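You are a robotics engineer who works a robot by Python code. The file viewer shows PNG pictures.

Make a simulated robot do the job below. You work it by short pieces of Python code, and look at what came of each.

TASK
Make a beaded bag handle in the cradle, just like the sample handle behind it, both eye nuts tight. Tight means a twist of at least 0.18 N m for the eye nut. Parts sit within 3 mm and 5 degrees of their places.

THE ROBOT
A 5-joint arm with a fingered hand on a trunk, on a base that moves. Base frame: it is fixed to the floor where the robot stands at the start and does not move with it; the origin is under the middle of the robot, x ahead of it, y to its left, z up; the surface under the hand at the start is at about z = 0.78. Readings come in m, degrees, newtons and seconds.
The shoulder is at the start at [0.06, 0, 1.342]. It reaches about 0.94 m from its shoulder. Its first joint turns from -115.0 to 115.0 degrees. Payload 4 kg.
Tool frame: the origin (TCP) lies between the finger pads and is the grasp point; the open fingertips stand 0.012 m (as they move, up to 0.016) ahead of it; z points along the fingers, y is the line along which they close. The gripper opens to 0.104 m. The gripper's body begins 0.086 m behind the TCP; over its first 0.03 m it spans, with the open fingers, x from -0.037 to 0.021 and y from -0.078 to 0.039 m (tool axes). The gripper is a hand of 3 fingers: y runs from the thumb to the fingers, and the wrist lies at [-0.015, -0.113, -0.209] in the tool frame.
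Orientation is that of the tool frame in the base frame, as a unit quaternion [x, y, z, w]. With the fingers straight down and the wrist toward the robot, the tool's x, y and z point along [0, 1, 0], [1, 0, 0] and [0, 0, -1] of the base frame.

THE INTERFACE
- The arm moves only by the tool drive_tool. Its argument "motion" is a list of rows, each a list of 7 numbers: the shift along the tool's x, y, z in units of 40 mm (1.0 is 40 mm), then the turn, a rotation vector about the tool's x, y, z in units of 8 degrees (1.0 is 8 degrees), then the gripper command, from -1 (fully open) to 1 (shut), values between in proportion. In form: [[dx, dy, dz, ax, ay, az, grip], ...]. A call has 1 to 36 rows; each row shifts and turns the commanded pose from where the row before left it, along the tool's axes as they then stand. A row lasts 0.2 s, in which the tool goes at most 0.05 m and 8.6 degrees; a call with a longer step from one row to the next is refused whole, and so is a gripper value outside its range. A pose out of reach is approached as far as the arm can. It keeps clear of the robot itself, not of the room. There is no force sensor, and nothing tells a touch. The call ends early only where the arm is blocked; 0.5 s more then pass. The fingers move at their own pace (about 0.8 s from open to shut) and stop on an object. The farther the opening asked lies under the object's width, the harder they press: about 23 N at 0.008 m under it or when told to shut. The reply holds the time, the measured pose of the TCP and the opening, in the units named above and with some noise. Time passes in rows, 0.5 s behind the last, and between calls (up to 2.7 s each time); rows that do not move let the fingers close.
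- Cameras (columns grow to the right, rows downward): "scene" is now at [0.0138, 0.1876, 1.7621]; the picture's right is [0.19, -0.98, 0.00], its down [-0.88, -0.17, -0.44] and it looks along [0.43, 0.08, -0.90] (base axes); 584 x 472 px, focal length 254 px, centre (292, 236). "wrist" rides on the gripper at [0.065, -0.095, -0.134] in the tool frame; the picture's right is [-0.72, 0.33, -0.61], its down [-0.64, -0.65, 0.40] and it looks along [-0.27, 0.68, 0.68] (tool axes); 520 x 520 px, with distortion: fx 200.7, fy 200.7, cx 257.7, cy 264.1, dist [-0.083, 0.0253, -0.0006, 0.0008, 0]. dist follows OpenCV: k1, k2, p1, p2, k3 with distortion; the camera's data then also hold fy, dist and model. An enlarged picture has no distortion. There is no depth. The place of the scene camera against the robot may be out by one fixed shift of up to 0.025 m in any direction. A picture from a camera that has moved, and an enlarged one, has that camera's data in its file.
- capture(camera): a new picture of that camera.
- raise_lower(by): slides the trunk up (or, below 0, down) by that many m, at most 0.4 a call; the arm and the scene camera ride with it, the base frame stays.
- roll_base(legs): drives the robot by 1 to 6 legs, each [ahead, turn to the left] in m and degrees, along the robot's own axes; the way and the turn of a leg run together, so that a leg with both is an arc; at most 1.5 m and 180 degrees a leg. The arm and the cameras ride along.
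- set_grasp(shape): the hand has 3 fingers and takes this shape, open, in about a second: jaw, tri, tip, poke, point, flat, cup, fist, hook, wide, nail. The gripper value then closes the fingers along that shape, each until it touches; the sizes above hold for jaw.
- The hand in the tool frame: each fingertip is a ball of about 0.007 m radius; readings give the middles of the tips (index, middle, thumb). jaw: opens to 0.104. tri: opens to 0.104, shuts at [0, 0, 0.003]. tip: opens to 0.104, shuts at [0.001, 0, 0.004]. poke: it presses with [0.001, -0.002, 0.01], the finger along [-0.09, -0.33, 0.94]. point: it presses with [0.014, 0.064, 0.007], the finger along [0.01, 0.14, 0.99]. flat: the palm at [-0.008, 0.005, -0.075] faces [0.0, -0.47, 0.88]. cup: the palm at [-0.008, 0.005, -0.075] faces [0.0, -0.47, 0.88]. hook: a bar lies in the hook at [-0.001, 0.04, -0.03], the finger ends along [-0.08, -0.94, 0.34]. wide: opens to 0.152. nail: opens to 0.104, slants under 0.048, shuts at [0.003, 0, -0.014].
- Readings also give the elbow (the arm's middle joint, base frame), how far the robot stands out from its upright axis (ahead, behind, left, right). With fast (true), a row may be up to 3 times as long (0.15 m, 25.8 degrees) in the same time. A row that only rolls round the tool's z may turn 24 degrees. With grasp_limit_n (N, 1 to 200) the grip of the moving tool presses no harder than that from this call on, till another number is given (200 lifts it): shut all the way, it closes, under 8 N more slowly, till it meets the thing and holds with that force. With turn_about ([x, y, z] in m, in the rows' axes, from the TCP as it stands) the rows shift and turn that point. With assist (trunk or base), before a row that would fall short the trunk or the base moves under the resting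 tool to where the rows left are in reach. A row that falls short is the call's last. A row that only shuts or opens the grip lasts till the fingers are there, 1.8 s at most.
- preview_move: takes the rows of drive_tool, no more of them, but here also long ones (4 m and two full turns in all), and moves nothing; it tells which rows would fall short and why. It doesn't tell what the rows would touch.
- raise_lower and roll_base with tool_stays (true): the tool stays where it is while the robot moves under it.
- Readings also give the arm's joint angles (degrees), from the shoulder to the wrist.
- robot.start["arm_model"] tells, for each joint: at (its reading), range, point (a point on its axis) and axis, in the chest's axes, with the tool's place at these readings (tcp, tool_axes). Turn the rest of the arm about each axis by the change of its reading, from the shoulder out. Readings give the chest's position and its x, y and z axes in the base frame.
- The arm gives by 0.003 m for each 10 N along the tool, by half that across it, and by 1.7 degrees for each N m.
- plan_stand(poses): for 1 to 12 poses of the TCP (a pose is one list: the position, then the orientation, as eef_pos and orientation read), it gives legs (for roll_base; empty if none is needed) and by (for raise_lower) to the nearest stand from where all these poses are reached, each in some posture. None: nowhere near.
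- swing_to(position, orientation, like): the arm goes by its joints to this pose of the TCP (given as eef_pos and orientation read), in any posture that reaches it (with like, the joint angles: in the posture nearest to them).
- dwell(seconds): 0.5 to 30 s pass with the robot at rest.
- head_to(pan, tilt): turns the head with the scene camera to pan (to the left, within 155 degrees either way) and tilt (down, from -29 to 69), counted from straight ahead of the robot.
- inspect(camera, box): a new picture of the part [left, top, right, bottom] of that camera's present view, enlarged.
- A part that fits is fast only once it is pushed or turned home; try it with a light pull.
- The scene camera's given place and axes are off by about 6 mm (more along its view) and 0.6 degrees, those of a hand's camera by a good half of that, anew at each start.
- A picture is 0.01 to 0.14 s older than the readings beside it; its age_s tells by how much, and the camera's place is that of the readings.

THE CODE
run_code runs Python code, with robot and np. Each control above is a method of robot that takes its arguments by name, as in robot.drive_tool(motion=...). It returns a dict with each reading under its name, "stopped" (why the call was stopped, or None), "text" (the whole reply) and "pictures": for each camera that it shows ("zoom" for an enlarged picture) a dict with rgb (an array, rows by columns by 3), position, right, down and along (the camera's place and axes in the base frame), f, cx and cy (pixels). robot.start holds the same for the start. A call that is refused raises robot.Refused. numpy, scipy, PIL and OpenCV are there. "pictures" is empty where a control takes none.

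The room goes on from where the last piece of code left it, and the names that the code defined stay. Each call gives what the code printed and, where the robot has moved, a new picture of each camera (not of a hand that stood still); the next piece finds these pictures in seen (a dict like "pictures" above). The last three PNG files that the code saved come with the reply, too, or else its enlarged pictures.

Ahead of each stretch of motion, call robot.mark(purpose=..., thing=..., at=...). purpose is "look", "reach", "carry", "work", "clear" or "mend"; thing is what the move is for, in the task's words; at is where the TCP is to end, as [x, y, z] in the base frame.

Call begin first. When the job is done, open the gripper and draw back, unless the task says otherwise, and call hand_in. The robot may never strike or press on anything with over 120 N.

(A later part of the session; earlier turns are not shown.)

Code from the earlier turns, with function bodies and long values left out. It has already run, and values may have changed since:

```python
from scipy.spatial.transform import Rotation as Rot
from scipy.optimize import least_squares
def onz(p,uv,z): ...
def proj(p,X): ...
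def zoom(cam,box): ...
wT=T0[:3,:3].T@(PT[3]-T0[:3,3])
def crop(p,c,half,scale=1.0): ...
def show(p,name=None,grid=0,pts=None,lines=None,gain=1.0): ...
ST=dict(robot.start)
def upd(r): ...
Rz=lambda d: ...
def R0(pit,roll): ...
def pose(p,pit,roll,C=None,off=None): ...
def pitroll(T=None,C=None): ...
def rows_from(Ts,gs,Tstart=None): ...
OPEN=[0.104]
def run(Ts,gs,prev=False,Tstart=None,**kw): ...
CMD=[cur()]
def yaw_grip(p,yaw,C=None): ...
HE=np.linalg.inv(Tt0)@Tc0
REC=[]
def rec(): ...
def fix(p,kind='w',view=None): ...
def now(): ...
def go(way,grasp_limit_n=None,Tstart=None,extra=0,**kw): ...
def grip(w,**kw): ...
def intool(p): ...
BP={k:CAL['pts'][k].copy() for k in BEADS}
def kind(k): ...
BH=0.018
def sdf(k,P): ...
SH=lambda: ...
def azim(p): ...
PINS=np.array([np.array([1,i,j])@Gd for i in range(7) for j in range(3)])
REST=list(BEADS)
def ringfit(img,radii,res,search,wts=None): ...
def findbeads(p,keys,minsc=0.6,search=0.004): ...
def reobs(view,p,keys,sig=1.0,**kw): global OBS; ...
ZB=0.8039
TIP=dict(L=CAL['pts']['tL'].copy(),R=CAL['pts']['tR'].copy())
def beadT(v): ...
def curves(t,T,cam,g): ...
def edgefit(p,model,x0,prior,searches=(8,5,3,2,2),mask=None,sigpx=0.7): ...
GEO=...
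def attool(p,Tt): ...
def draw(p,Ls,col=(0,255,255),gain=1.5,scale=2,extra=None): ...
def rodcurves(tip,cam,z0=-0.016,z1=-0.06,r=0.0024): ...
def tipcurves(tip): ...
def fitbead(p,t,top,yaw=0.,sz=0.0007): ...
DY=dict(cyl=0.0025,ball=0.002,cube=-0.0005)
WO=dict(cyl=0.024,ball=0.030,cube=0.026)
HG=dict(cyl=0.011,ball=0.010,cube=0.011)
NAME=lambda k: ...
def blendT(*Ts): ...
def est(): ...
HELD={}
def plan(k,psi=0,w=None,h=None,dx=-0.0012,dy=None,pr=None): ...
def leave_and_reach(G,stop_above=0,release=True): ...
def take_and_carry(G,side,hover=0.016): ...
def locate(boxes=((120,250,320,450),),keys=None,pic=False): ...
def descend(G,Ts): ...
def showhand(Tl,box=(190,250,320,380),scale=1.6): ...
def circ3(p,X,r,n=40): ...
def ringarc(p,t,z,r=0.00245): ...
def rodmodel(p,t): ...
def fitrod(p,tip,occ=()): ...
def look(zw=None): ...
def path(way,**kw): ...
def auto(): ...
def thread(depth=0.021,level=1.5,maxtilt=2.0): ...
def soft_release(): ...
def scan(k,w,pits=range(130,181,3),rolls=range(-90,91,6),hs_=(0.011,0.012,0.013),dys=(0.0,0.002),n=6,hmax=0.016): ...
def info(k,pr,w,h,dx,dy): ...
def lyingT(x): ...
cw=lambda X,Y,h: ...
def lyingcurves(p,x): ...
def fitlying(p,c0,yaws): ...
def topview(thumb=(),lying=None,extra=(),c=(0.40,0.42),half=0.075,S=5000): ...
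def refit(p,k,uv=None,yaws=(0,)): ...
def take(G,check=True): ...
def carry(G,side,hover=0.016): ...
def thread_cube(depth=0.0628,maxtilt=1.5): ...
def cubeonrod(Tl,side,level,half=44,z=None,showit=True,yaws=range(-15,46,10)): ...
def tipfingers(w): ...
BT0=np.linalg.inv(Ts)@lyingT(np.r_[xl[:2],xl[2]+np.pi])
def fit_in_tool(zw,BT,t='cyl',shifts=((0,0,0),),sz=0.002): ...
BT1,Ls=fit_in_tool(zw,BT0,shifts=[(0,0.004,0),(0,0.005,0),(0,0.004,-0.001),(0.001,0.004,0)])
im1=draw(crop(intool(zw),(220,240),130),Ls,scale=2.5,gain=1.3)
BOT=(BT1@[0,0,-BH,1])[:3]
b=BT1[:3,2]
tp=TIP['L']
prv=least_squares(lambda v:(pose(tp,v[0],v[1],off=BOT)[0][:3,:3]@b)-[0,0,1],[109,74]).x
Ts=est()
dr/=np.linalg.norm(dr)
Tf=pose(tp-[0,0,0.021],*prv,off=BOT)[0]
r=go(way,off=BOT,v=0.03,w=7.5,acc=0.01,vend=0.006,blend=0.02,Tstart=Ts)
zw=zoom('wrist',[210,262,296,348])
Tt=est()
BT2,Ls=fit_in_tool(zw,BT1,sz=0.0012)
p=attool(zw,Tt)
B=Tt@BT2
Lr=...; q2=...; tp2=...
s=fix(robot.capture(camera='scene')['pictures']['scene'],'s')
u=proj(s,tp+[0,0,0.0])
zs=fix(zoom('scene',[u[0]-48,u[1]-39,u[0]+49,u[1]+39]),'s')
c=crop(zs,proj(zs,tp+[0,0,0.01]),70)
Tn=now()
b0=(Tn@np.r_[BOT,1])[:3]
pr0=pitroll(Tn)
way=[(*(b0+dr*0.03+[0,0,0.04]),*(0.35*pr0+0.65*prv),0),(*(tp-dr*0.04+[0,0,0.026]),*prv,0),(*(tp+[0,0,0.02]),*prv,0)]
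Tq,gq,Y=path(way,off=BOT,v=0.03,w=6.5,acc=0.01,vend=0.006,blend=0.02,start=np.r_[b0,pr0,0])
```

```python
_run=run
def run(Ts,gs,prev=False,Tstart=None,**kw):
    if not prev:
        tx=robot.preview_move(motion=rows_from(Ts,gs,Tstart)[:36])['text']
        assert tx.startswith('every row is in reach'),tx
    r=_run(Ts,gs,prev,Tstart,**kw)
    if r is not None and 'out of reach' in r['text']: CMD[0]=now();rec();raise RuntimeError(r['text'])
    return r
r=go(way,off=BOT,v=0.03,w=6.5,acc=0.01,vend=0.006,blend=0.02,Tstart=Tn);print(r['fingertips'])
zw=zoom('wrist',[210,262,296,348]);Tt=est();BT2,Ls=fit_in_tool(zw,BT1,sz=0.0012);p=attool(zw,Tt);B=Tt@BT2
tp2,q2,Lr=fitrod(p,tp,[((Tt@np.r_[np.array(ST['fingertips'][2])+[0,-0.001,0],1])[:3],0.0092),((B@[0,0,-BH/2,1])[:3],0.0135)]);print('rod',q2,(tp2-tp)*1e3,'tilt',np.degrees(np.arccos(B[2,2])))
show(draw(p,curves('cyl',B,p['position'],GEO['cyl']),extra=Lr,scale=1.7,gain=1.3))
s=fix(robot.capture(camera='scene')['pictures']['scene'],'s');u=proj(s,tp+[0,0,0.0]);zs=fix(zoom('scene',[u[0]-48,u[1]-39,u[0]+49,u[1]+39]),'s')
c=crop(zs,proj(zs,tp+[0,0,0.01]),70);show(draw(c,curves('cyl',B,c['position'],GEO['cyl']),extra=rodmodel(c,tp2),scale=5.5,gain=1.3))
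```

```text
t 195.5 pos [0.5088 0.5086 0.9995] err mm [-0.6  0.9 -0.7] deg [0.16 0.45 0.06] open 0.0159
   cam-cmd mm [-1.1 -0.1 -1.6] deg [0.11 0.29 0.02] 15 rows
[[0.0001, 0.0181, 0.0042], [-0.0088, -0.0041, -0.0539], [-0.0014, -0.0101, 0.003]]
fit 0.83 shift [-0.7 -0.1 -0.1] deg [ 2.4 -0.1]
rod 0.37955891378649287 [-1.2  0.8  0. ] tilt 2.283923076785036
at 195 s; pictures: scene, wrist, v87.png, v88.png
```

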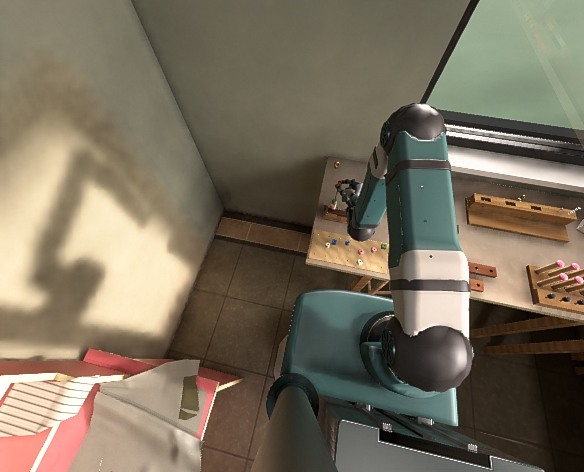

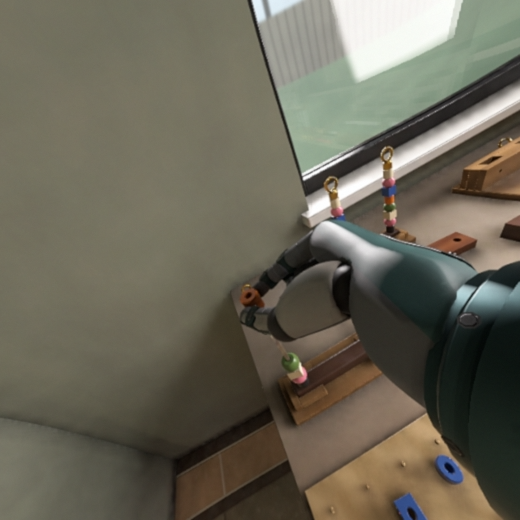

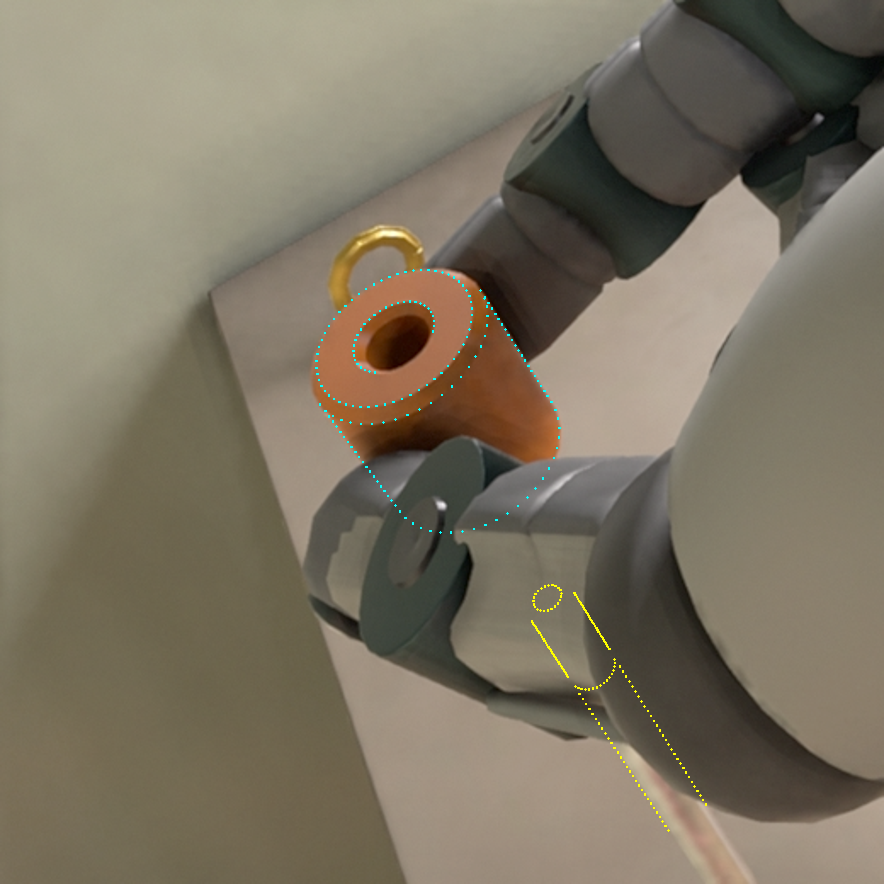

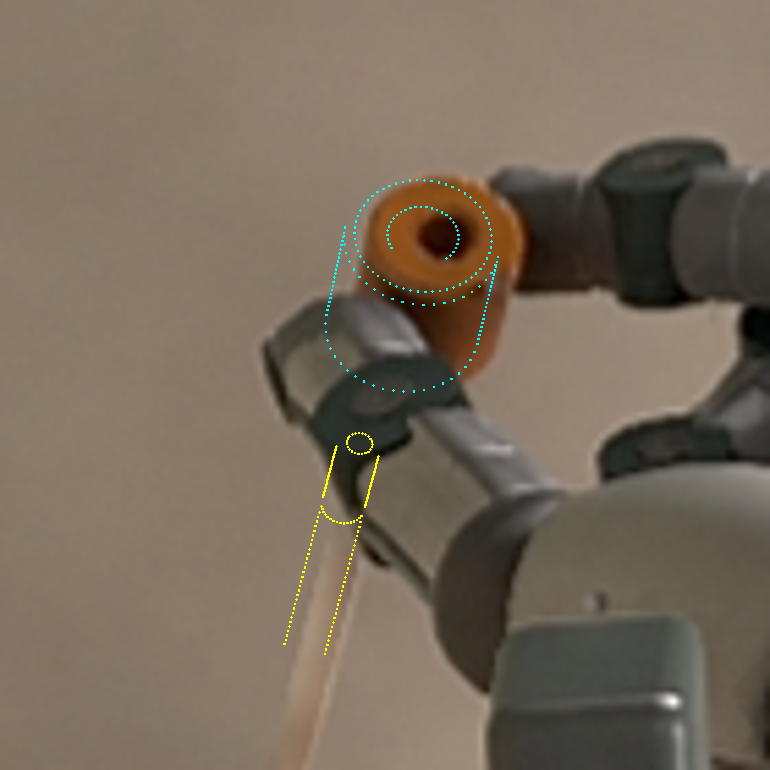

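```python
def shank(p,z0,z1,t0):
    def model(x):
        d=(t0-p['position'])*[1,1,0];d/=np.linalg.norm(d);e=np.array([-d[1],d[0],0]);return rodcurves(t0+e*x[0],p['position'],z0,z1,0.00242)
    best=None
    for s in np.arange(-0.002,0.0021,0.0005):
        x,q_=edgefit(p,model,[s],lambda x:x/0.003,searches=(3,2,2))
        if best is None or q_>best[1]: best=(x,q_)
    d=(t0-p['position'])*[1,1,0];d/=np.linalg.norm(d);e=np.array([-d[1],d[0],0]);print('shank offset left mm',best[0]*1e3,round(best[1],2),'e',e);return best[0][0],e,model(best[0])
z2=attool(zoom('wrist',[250,315,336,401]),Tt);sw,ew,Lw=shank(z2,-0.047,-0.07,tp)
gb=np.r_[tp[:2],0.815+0.072];mg=lambda x:curves('ball',beadT(np.r_[x,0,0,0]),z2['position'],GEO['ball']);xg_,q_=edgefit(z2,mg,gb,lambda x:(x-gb)/[0.003,0.003,0.001]);print('green',(xg_-gb)*1e3,q_)
ss,es,Ls_=shank(zs,-0.022,-0.06,tp)
mb=lambda x:curves('cyl',np.block([[B[:3,:3],(B[:3,3]+np.r_[x[:2],0])[:,None]],[np.zeros((1,3)),1]]),zs['position'],GEO['cyl'])[:3]
xb,q_=edgefit(zs,mb,[0.001,-0.002],lambda x:x/0.005,searches=(3,2,1.5));print('bead in scene',xb*1e3,q_,'left',xb@es[:2]*1e3,'ahead',xb@[es[1],-es[0]]*1e3)
c=crop(zs,proj(zs,tp+[0,0,0.0]),70);show(np.hstack([draw(z2,mg(xg_),extra=Lw,scale=1.4,gain=1.2),draw(c,mb(xb),extra=Ls_,scale=5.2,gain=1.3)]))
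print((B[:3,3]-tp)*1e3,((B@[0,0,-BH,1])[:3]-tp)*1e3,{k:v[:3,3] for k,v in REC[-1].items()})
```

```text
shank offset left mm [1.003] 0.98 e [-0.3216  0.9469  0.    ]
green [ 1.1324  1.5908 -2.063 ] 0.68125
shank offset left mm [-0.2343] 0.87 e [-0.1685  0.9857  0.    ]
bead in scene [ 0.6387 -1.2727] 0.5964912280701754 left -1.362090076058029 ahead 0.41510409233377
[-0.4106  0.0886 37.0972] [ 0.2182 -0.2567 19.1115] {'cam': array([0.5084, 0.5075, 0.9986]), 'eef': array([0.5088, 0.5086, 0.9995]), 'cmd': array([0.5094, 0.5077, 1.0002]), 'fk': array([0.5086, 0.5086, 0.9995])}
at 195 s; pictures: v89.png
```

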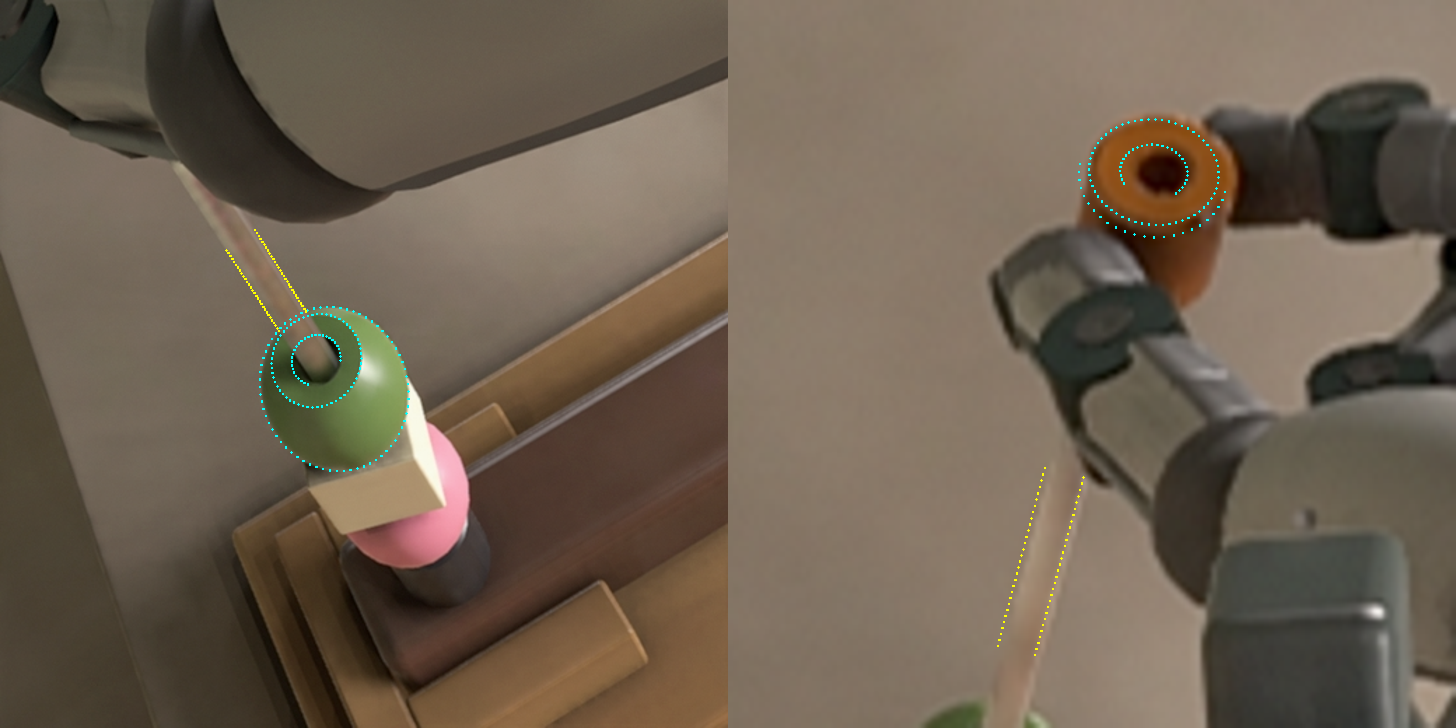

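```python
HELD.clear();HELD.update(k='or2',t='cyl',Tt=Tt,B=B,tip=tp+0.00115*ew,side='L')
print(thread())
```

```text
tilt 2.3 pr [110.6  74.7] -> [112.   76.6] tilt 0.0 yaw err -40.7
t 197.3 pos [0.5083 0.5101 0.9587] err mm [-0.8  0.9 -1.4] deg [ 0.21 -0.02 -0.13] open 0.0146
   cam-cmd mm [ 0.6  0.8 -1. ] deg [ 0.29 -0.2  -0.04] 8 rows
after: fit 0.82 moved mm [0.  0.1 0.3] deg [0.5 0.6 0. ] yaw -116.6
True
at 197 s; pictures: scene, wrist, v90.png
```

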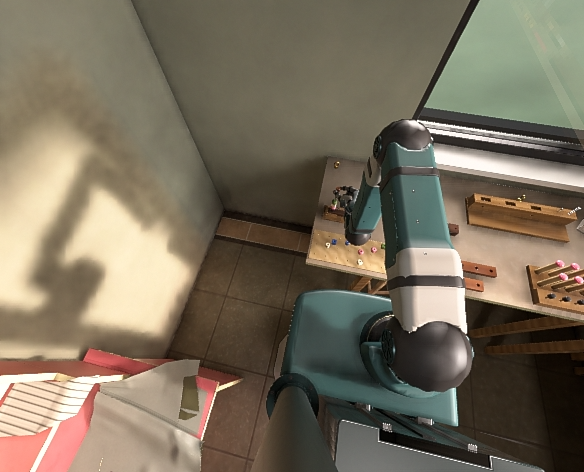

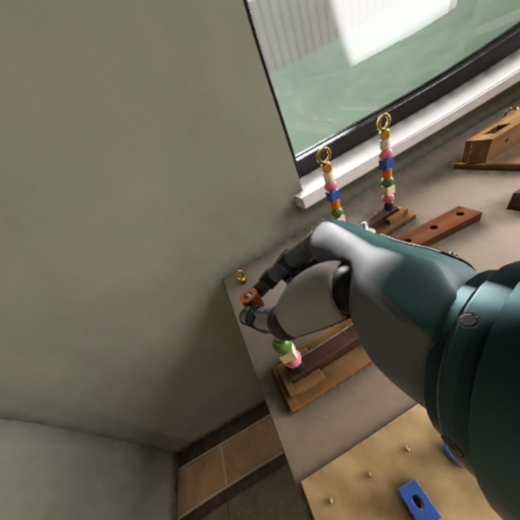

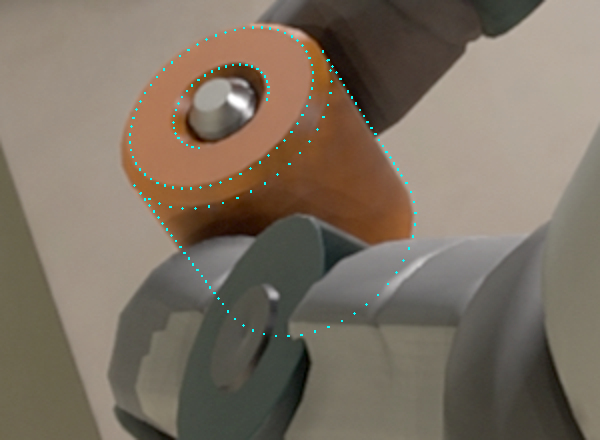

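```python
Ts=est();p0=Ts[:3,3];pr0=pitroll(Ts)
robot.mark(purpose='clear',thing='orange tube bead',at=(p0+[0,0,0.035]).round(4).tolist());grip(0.03)
def plan_tip(k,psi,w,h,dy=0.001):
    c=BP[k].copy();c[2]=ZB-BH+h;pr=yaw_grip(c,azim(c)+psi);T=pose(c,*pr,off=[0.0002,dy,0.0033])[0];P=tipfingers(w)@T[:3,:3].T+T[:3,3]
    cl={o:sdf(o,P).min()-0.007 for o in REST if o!=k};o=min(cl,key=cl.get);pn=np.linalg.norm(P[:,None]-np.c_[PINS,np.full(21,ZB-BH+0.003)][None],axis=2).min()-0.0085
    return dict(k=k,t=kind(k),T=T,pr=pr,w=w,info=f'{k} pr {pr.round(1)} clear {cl[o]*1e3:.1f} ({o}) own {(sdf(k,P).min()-0.007)*1e3:.1f} pin {pn*1e3:.1f}')
G=plan_tip('bcubeF',-12,0.029,0.011);print(G['info']);P=G['T'][:3,3];pr=G['pr'];d=(P-p0)*[1,1,0];d/=np.linalg.norm(d)
robot.mark(purpose='reach',thing='blue cube bead',at=P.round(4).tolist())
go([(*(p0+[0,0,0.035]),*pr0,0.03),(*(p0+d*0.06+[0,0,0.035]),*(0.85*pr0+0.15*pr),0.03),(*(P+[0,0,0.075]),*pr,G['w']),(*(P+[0,0,0.026]),*pr,G['w'])],v=0.03,w=6.5,acc=0.011,vend=0.006,blend=0.016,Tstart=Ts)
Tl=locate(boxes=((130,260,330,460),));print(ST['fingertips']);showhand(Tl,(200,255,300,355),1.3)
```

```text
t 198.6 open 0.03 [[-0.0001, 0.021, 0.0049], [-0.0089, -0.0049, -0.048], [0.0003, -0.0231, 0.0034]] [0.5082, 0.5099, 0.9587]
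bcubeF pr [142.2  13.7] clear 8.7 (ccylL) own 3.0 pin 14.5
t 202.6 pos [0.3867 0.4457 0.8247] err mm [-0.9 -0.4 -1.4] deg [ 0.14 -0.07 -0.02] open 0.03
   cam-cmd mm [ 0.5  0.1 -0.7] deg [ 0.15  0.07 -0.16] 18 rows
located from ['ccylL', 'pinkM', 'cball', 'bcubeF'] corr mm [-0.3 -0.7  0.4] deg [-0.05  0.01 -0.03] worst 1.5
[[-0.0001, 0.021, 0.0049], [-0.0089, -0.0049, -0.048], [0.0003, -0.0231, 0.0034]]
at 203 s; pictures: scene, wrist, v91.png
```

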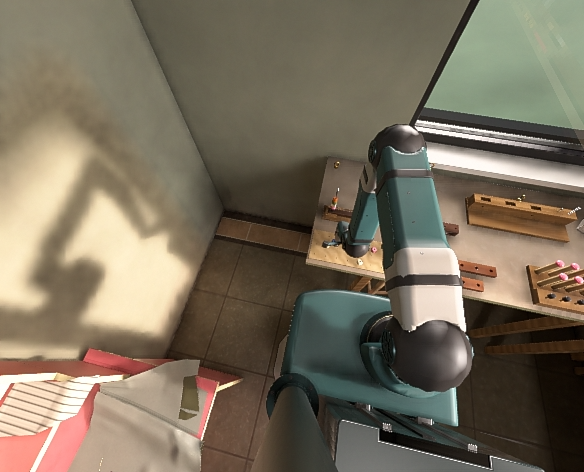

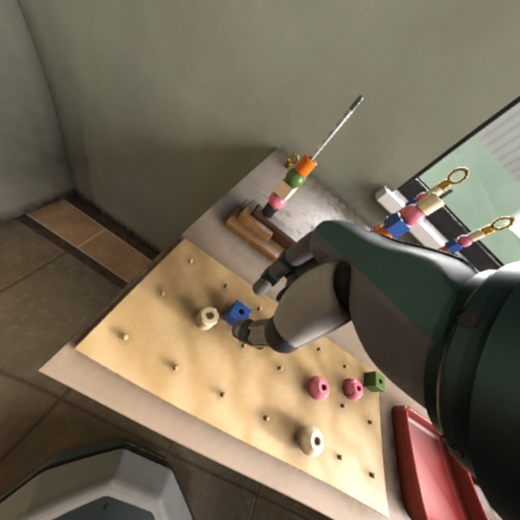

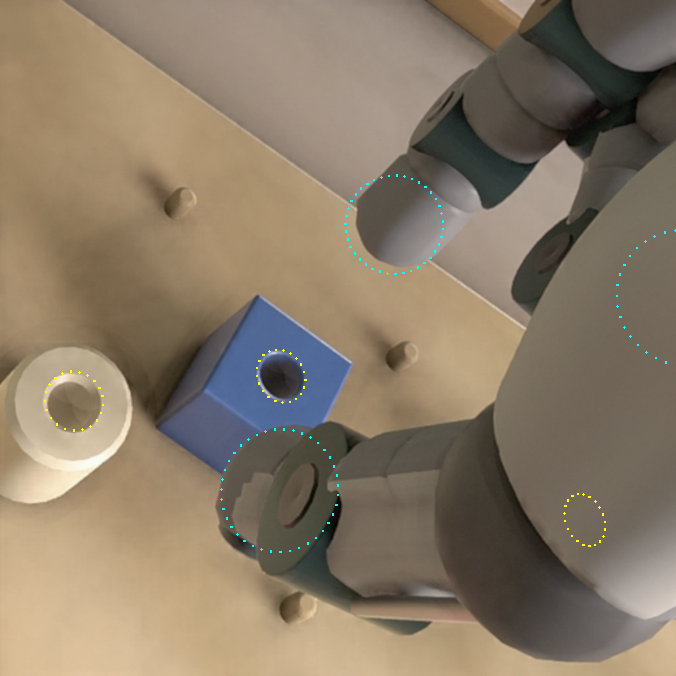

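```python
G=plan_tip('bcubeF',-12,0.029,0.011,dy=0.0);descend(G,Tl);r=grip(0.0,grasp_limit_n=8)
if r['opening']>0.012: carry(G,'L')
```

```text
t 203.9 pos [0.3862 0.4476 0.7982] err mm [-2.4  1.3 -1.9] deg [0.21 0.02 0.  ] open 0.03
   cam-cmd mm [ 0.3  2.4 -1.9] deg [0.26 0.11 0.  ] 5 rows
t 205.4 open 0.0135 [[-0.0003, 0.0135, 0.0038], [-0.0075, -0.0034, -0.0526], [0.0, -0.0147, 0.0031]] [0.3864, 0.4476, 0.7984]
t 208.3 pos [0.5159 0.511  0.9981] err mm [-0.9  1.7 -1.4] deg [ 0.21  0.02 -0.15] open 0.0134
   cam-cmd mm [ 0.5  0.4 -0.5] deg [ 0.28  0.04 -0.19] 12 rows
[[-0.0003, 0.0135, 0.0038], [-0.0076, -0.0022, -0.058], [0.0, -0.0147, 0.0031]]
fit 0.65 top-pred [ 1.9 -0.2 -0.3] tilt,yaw [-0.3 -1.5 14.1] bottom in tool [-2.5  2.2 15. ] | rod 0.94 [0.2 0.3 0. ]
at 208 s; pictures: scene, wrist, v92.png
```

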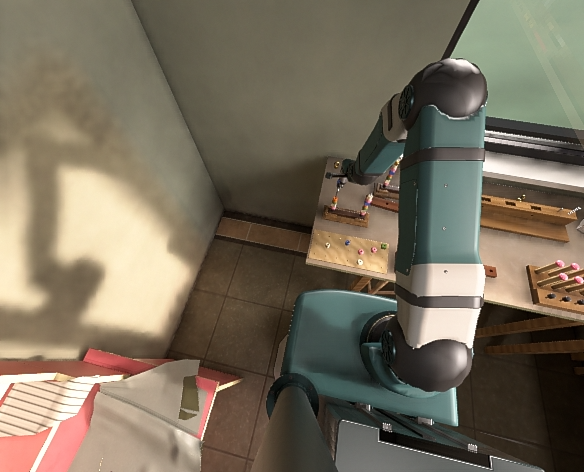

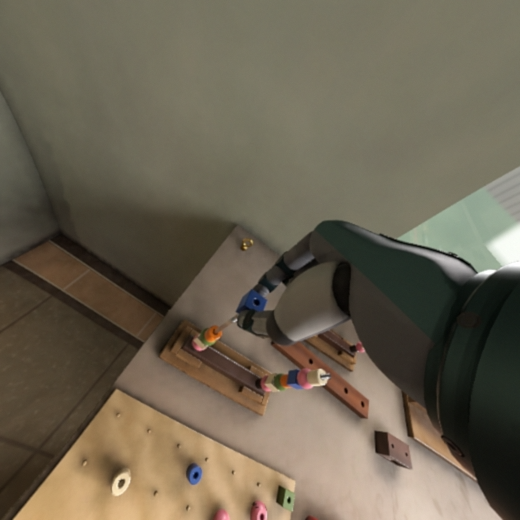

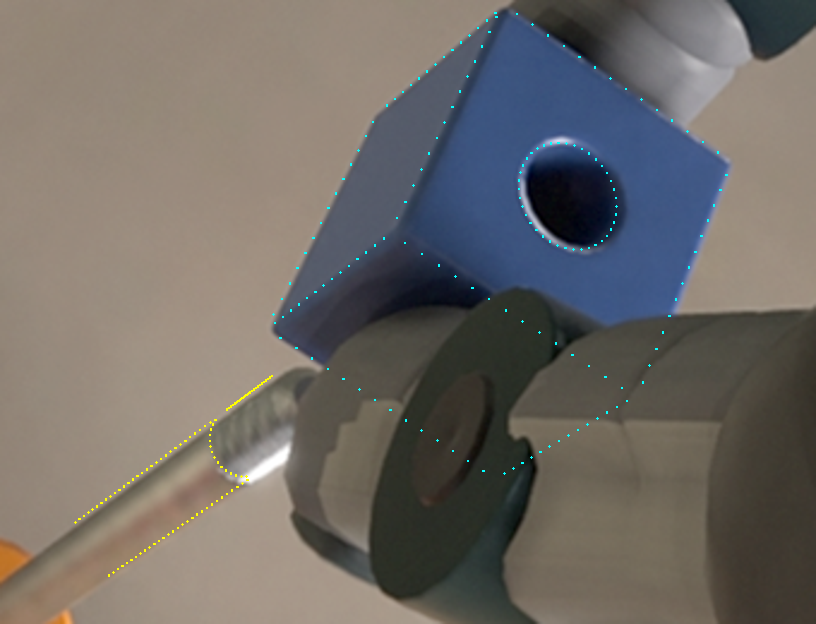

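```python
thread_cube(depth=0.0652,maxtilt=1.0)
```

```text
[143.4  14.5] -0.4 -> [143.4  14. ] tilt 0.9
t 211.5 pos [0.5142 0.5096 0.9183] err mm [-0.8 -0.3 -1.1] deg [ 0.09 -0.04  0.06] open 0.0132
   cam-cmd mm [ 0.5  0.3 -0.3] deg [ 0.2  -0.21 -0.07] 14 rows
after: fit 0.66 top [0.5174 0.511  0.9221] tilt,yaw [-0.6  0.7 12.4]
at 211 s; pictures: scene, wrist, v93.png
```

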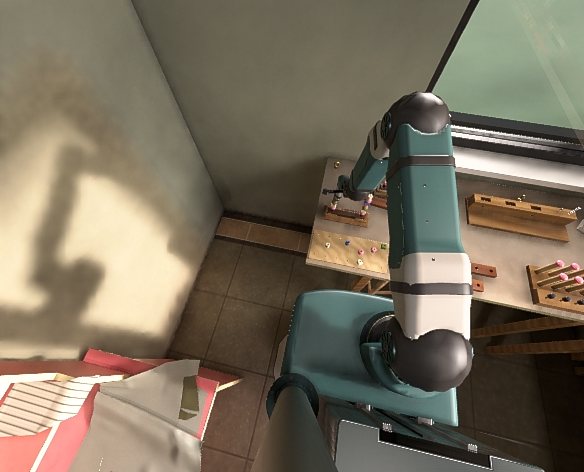

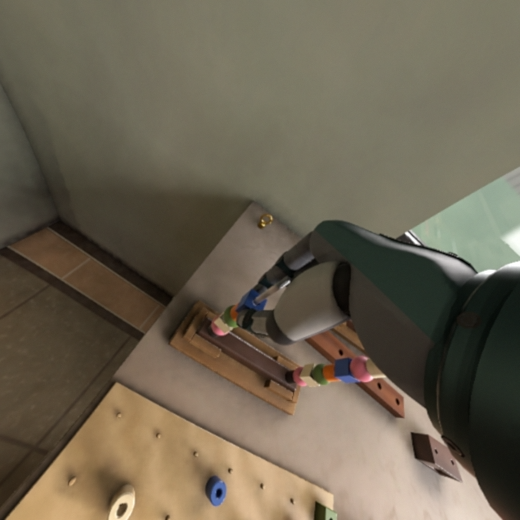

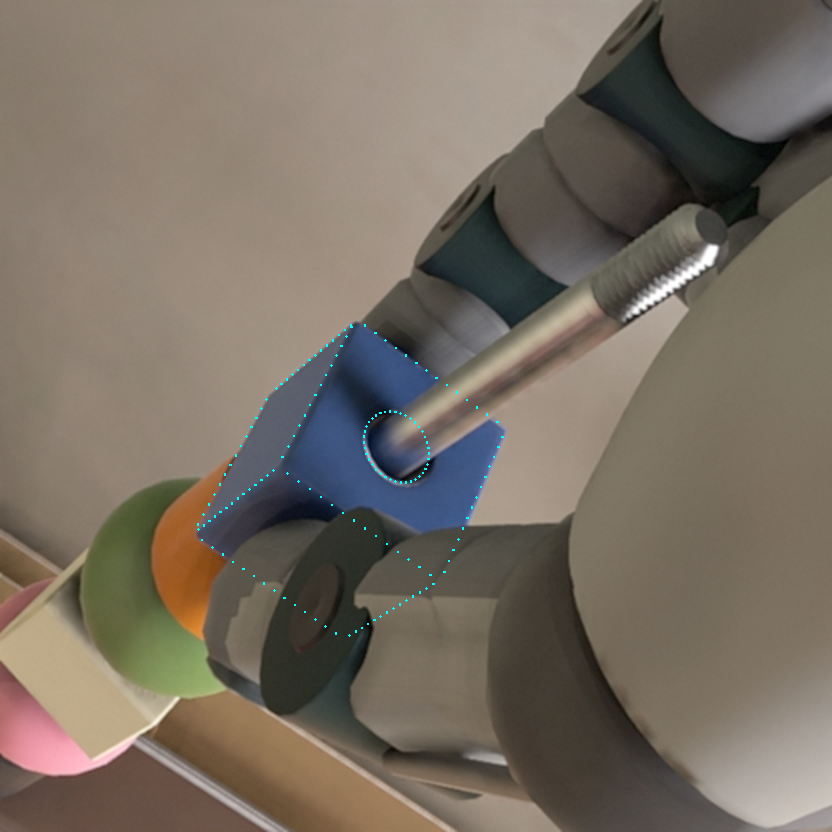

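```python
soft_release();Tl=est();ims=[cubeonrod(Tl,s,l,showit=False)[1] for s,l in(('L',6),('R',6),('R',3))];show(np.hstack(ims))
G=plan_tip('pinkM',0,0.034,0.0095,dy=0.001);leave_and_reach(G,stop_above=0.026,release=False)
Tl=locate(boxes=((130,260,330,460),));descend(G,Tl);r=grip(0.0,grasp_limit_n=8)
zw=zoom('wrist',[215,260,301,346]);p=attool(zw,CMD[0]);x,q_,Ls=fitbead(p,'ball',BP['pinkM']);print(q_,(x[:3]-BP['pinkM'])*1e3,np.degrees(x[3:5]));show(draw(p,Ls,scale=1.4))
```

```text
t 213.2
cube L 6 fit 0.78 off [ 0.4  0.8 -1.5] yaw 12.2
cube R 6 fit 0.63 off [-0.3  2.4 -1. ] yaw 19.4
cube R 3 fit 0.64 off [-0.2  1.4 -0.9] yaw 2.2
pinkM pr [143.   0.] clear 2.6 (cball) own 3.5 pin 13.3
t 216.7 pos [0.3931 0.333  0.8244] err mm [-1.2 -0.6 -0.3] deg [-0.26  0.05  0.3 ] open 0.0328
   cam-cmd mm [-0.4 -1.1  1.5] deg [-0.12 -0.06  0.16] 15 rows
located from ['pinkM', 'cball'] corr mm [ 0.  -1.4 -0. ] deg [-0.   -0.01 -0.03] worst 0.3
t 217.8 pos [0.3926 0.3337 0.7984] err mm [-1.7  0.1 -0.3] deg [-0.17 -0.02  0.3 ] open 0.0332
   cam-cmd mm [-1.4  0.2  0.9] deg [-0.01  0.01  0.34] 5 rows
t 219.3 open 0.0171 [[0.0005, 0.0154, 0.0044], [-0.0093, -0.0028, -0.0515], [0.0006, -0.0168, 0.0032]] [0.3924, 0.3334, 0.7985]
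0.875 [-0.6021  1.9051 -0.7186] [-1.5229 -1.7346]
at 219 s; pictures: scene, wrist, v94.png, v95.png
```

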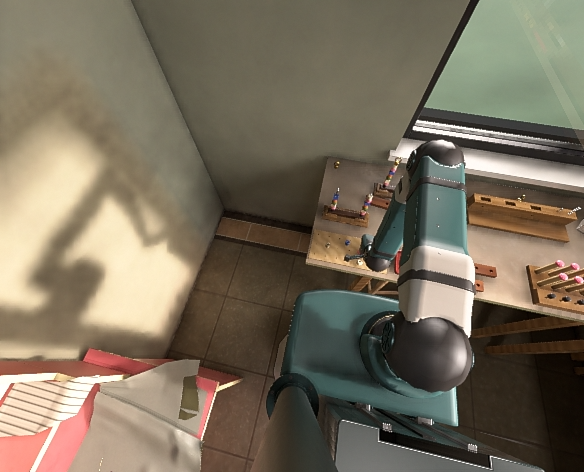

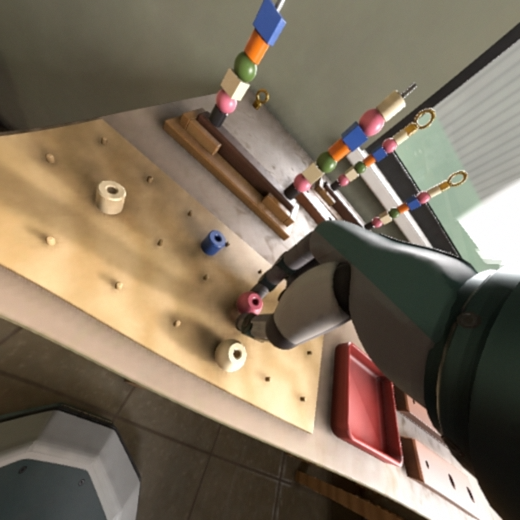

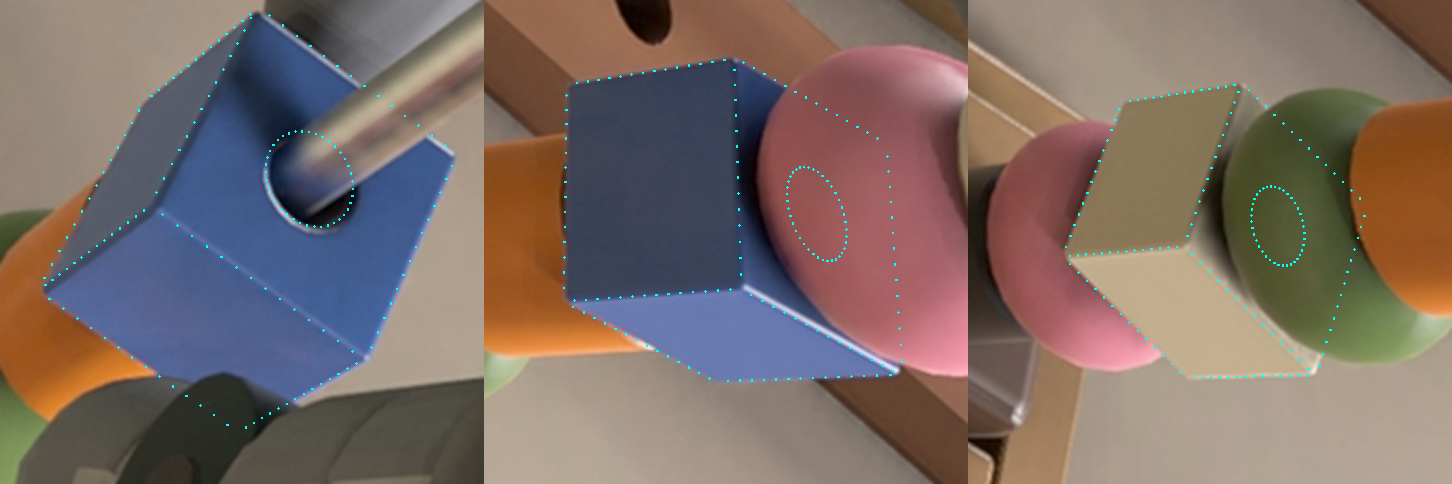

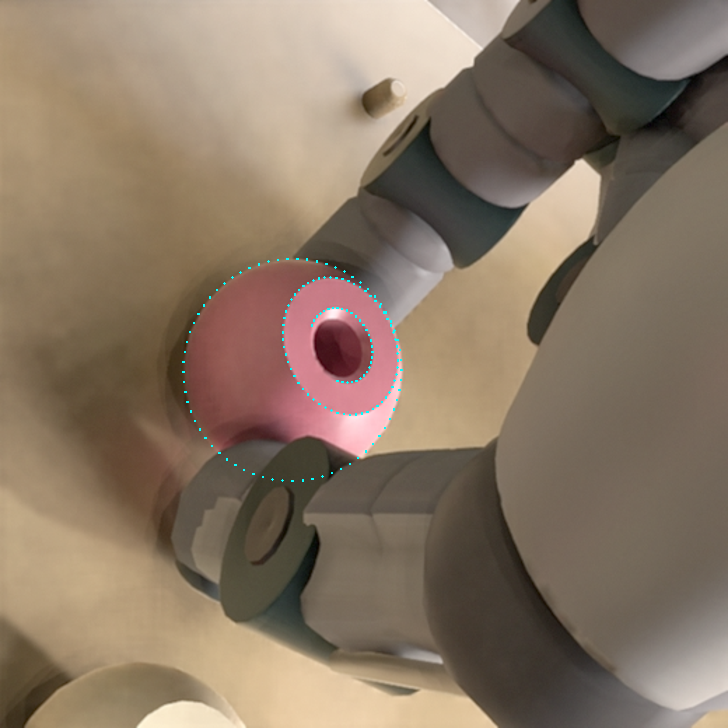

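```python
zw=zoom('wrist',[215,260,301,346]);p=attool(zw,CMD[0]);x2,q_,Ls=fitbead(p,'ball',BP['pinkM']);print(q_,(x2[:3]-x[:3])*1e3,np.degrees(x2[3:5]))
if np.linalg.norm((x2-x)[:2])<0.0008:
    BP['pinkM'][:2]=x2[:2];carry(G,'L');auto()
```

```text
0.875 [ 0.0224 -0.0084 -0.0244] [-1.5425 -1.7699]
t 222.4 pos [0.5152 0.5093 0.9955] err mm [-1.7  1.7 -2.6] deg [-0.06  0.15  0.18] open 0.0
   cam-cmd mm [-0.7  1.9 -0.2] deg [-0.02  0.13  0.19] 13 rows
[[0.0017, 0.0047, 0.0051], [-0.0092, -0.0034, -0.0471], [0.0, -0.0073, 0.0027]]
fit 0.38 top-pred [ 5.9  4.  -0.4] tilt,yaw [4.9 0.1 0. ] bottom in tool [ 4.5  8.5 13.8] | rod 0.93 [0.5 0.6 0. ]
waiting for a check
at 223 s; pictures: scene, wrist, v96.png
```

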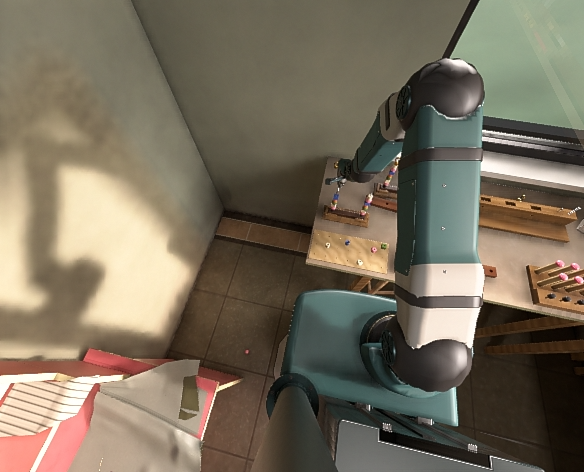

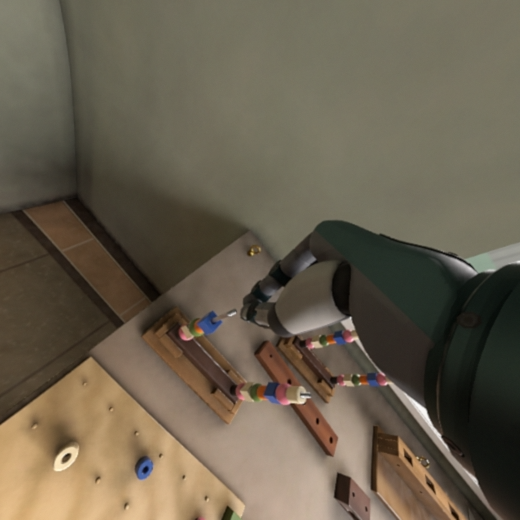

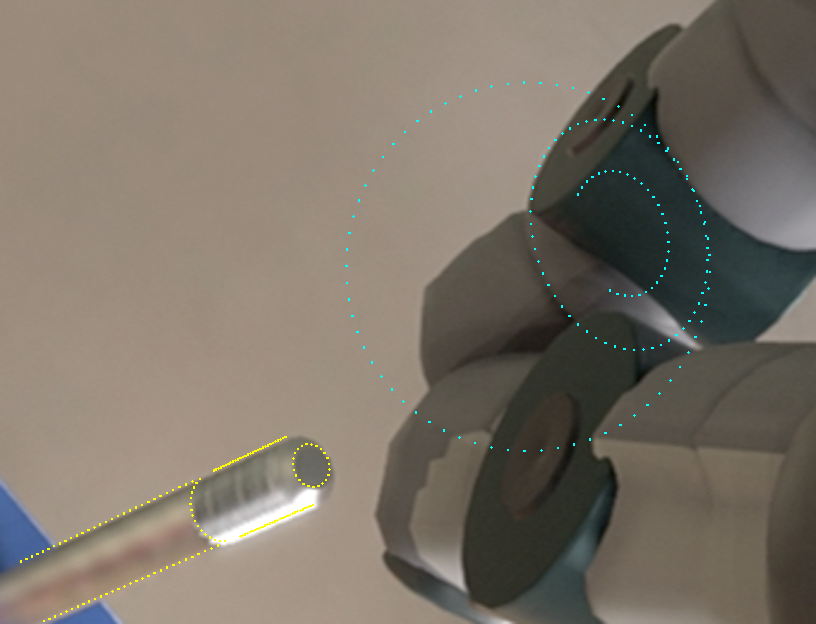

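```python
s=fix(robot.capture(camera='scene')['pictures']['scene'],'s');show(s,grid=50)
zf=fix(zoom('scene',[200,312,297,390]),'s');show(zf,grid=50,gain=1.5)
u=proj(s,[0.39,0.36,0.80]);zs=fix(zoom('scene',[u[0]-48,u[1]-39,u[0]+49,u[1]+39]),'s');show(zs,gain=1.2)
f=findbeads(zs,['ccylL','bcyl','cball','crack','gcube'],minsc=0.4,search=0.006);print({k:(round(v[1],2),(v[2]*1e3).round(1).tolist()) for k,v in f.items()})
print(onz(s,(247,351),0.01))
```

```text
{'ccylL': (np.float64(0.82), [0.4, -1.6]), 'bcyl': (np.float64(0.84), [0.4, -1.7]), 'cball': (np.float64(0.78), [-0.4, -1.6]), 'crack': (np.float64(0.79), [0.4, -1.3]), 'gcube': (np.float64(0.93), [0.4, -1.7])}
[-0.1608  0.6813  0.01  ]
at 224 s; pictures: v97.png, v98.png, v99.png
```

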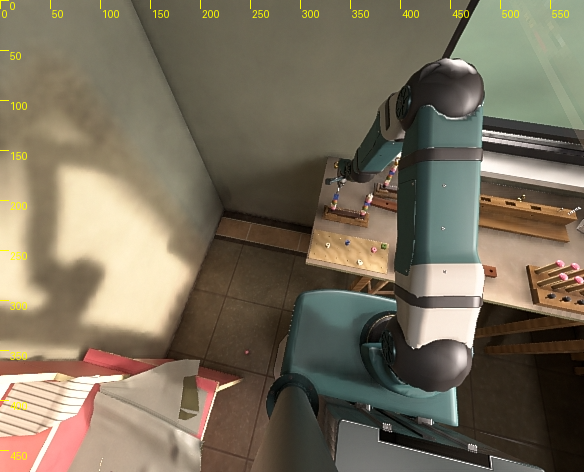

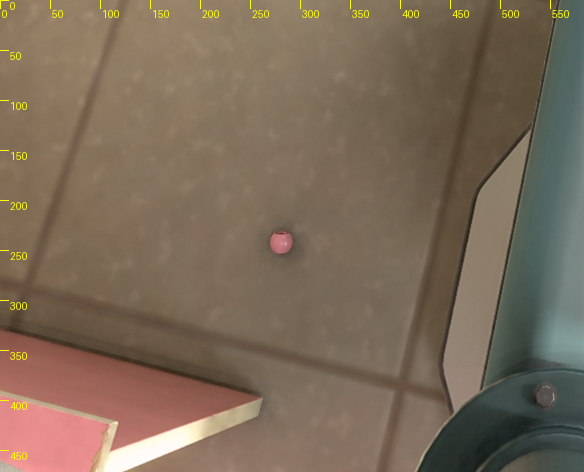

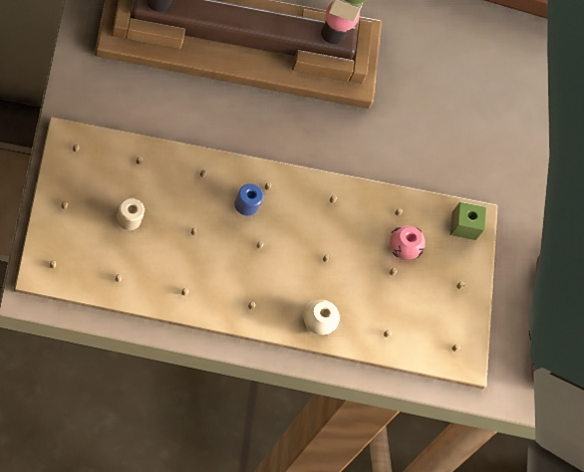

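```python
zf2=fix(zoom('scene',[200,312,297,390]),'s');show(crop(zf2,(281,243),22,16),gain=1.5,grid=50)
PB=onz(zf2,(281,242.5),0.0115);print(PB,'cabinet corner',onz(zf2,(262,405),0.0),onz(zf2,(0,328),0.0))
print([onz(zf2,uv,z).round(3) for uv in[(531,126),(478,189),(441,366)] for z in(0.1,0.3)])
q=Rot.from_matrix(Rz(110)@R0(143,0)).as_quat();print(robot.plan_stand(poses=[[*PB,*q]])['text'])
```

```text
[-0.167   0.6797  0.0115] cabinet corner [-0.3032  0.6227  0.    ] [-0.3627  0.8972  0.    ]
[array([0.042, 0.494, 0.1  ]), array([0.027, 0.484, 0.3  ]), array([-0.034,  0.515,  0.1  ]), array([-0.04 ,  0.502,  0.3  ]), array([-0.187,  0.475,  0.1  ]), array([-0.174,  0.467,  0.3  ])]
legs: []
by: -0.7
at 224 s; pictures: scene, wrist, v100.png
```

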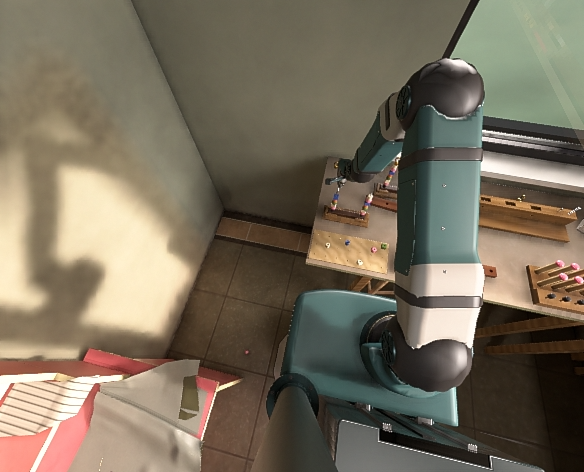

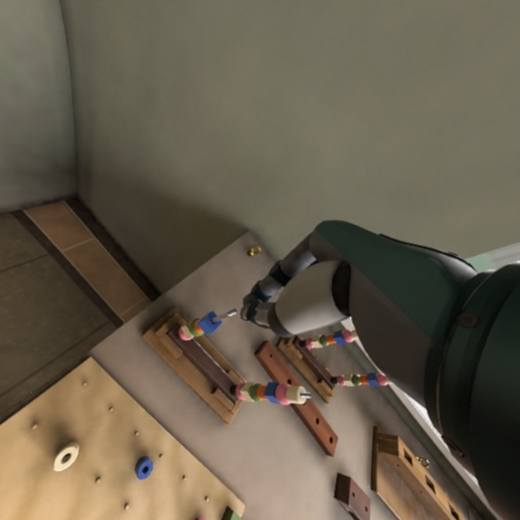

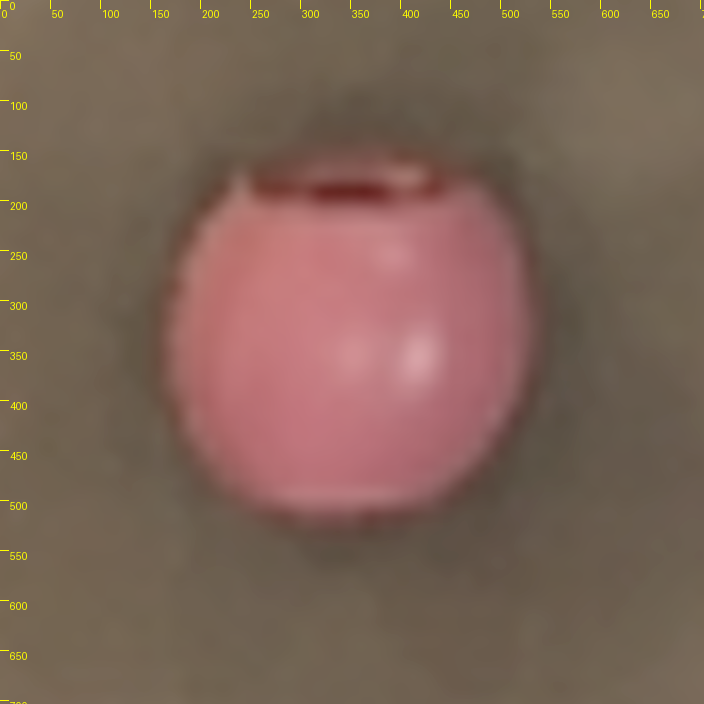

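```python
print(WO,HG,DY)
ps=robot.capture(camera='scene')['pictures']['scene'];pw=robot.capture(camera='wrist')['pictures']['wrist']
show(draw(fix(ps,'s'),[np.array([PB])],scale=2,gain=1.3),'sc');show(draw(pw,[],scale=1.6,gain=1.3),'wr')
```

```text
{'cyl': 0.024, 'ball': 0.03, 'cube': 0.026} {'cyl': 0.011, 'ball': 0.01, 'cube': 0.011} {'cyl': 0.0025, 'ball': 0.002, 'cube': -0.0005}
at 224 s; pictures: sc.png, wr.png
```

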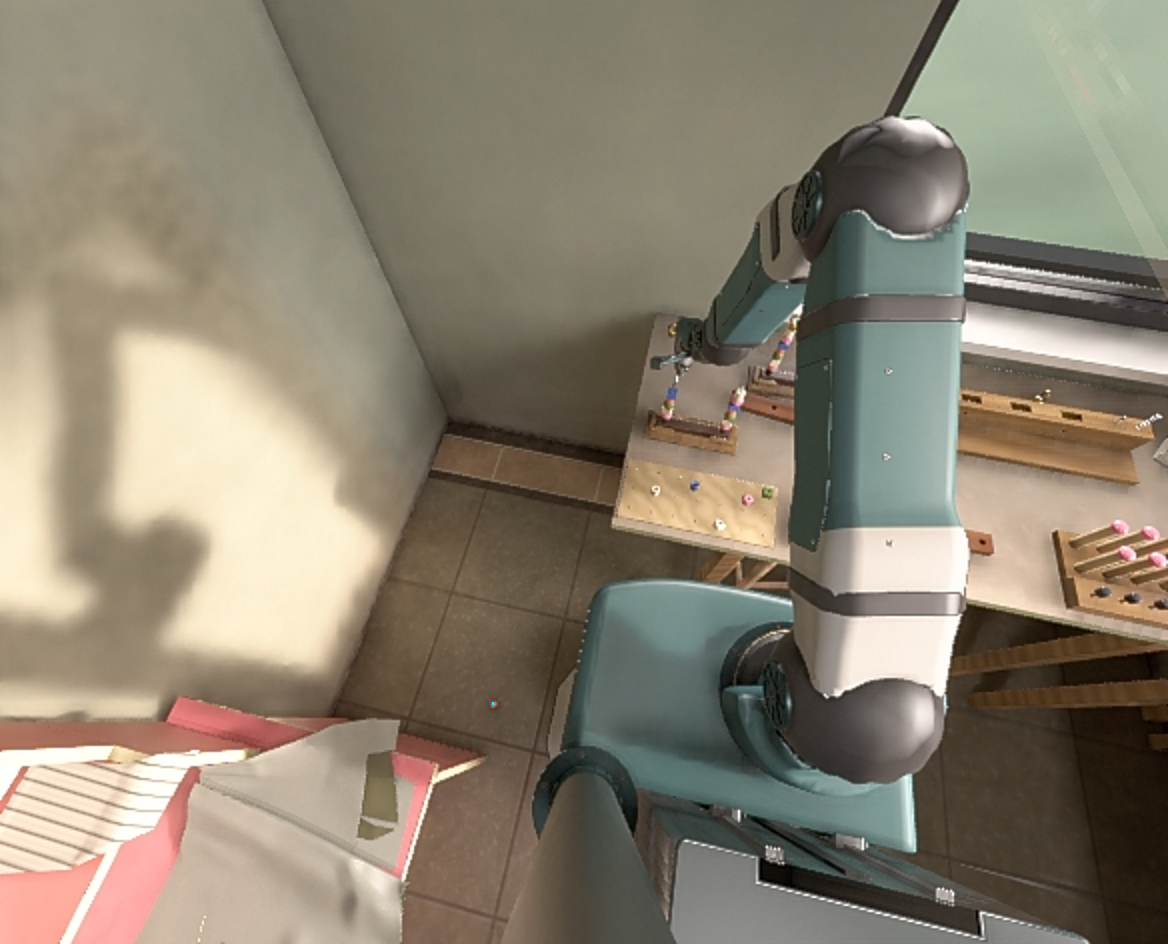

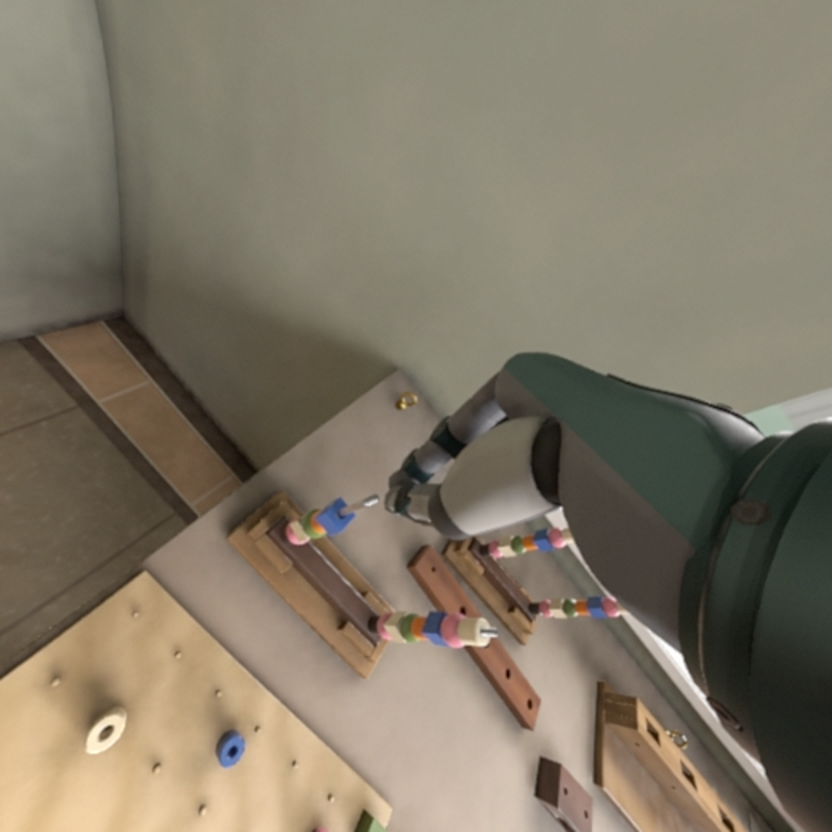

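```python
robot.mark(purpose='mend',thing='pink ball bead that fell to the floor',at=[round(float(v),4) for v in PB])
r=upd(robot.set_grasp(shape='jaw'));OPEN[0]=0.104
r=upd(robot.roll_base(legs=[[0,74],[-0.08,0]]));CMD[0]=now();rec()
print(r['text'])
ps=robot.capture(camera='scene')['pictures']['scene']
show(draw(fix(ps,'s'),[np.array([PB])],scale=2,gain=1.3),'sc')
```

```text
t: 229.3
eef_pos: [-0.1557, 0.7603, 0.9967]
orientation: [-0.089, 0.996, 0.0, 0.0]
opening: 0.1038
shape: jaw
fingertips: [[0.0052, 0.0594, 0.0023], [-0.0115, 0.0597, 0.004], [0.0006, -0.0605, 0.0024]]
joint angles: [-11.9, 51.5, 0.0, 107.5, 0.0, -15.9, 0.0]
elbow: [-0.0928, 0.4934, 1.5251]
trunk travel left (down, up): [-0.855, 0.135]
robot x, y, heading: [-0.0422, 0.1484, 88.3]
stands out: [0.686, 0.286, 0.326, 0.326]
chest position: [-0.0433, 0.1471, 1.3404]
chest axes: [[0.0298, 0.9996, 0.001], [-0.9996, 0.0298, -0.0001], [-0.0002, -0.001, 1.0]]
head pan, tilt: [11.1, 64.2]
at 229 s; pictures: scene, wrist, sc.png
```

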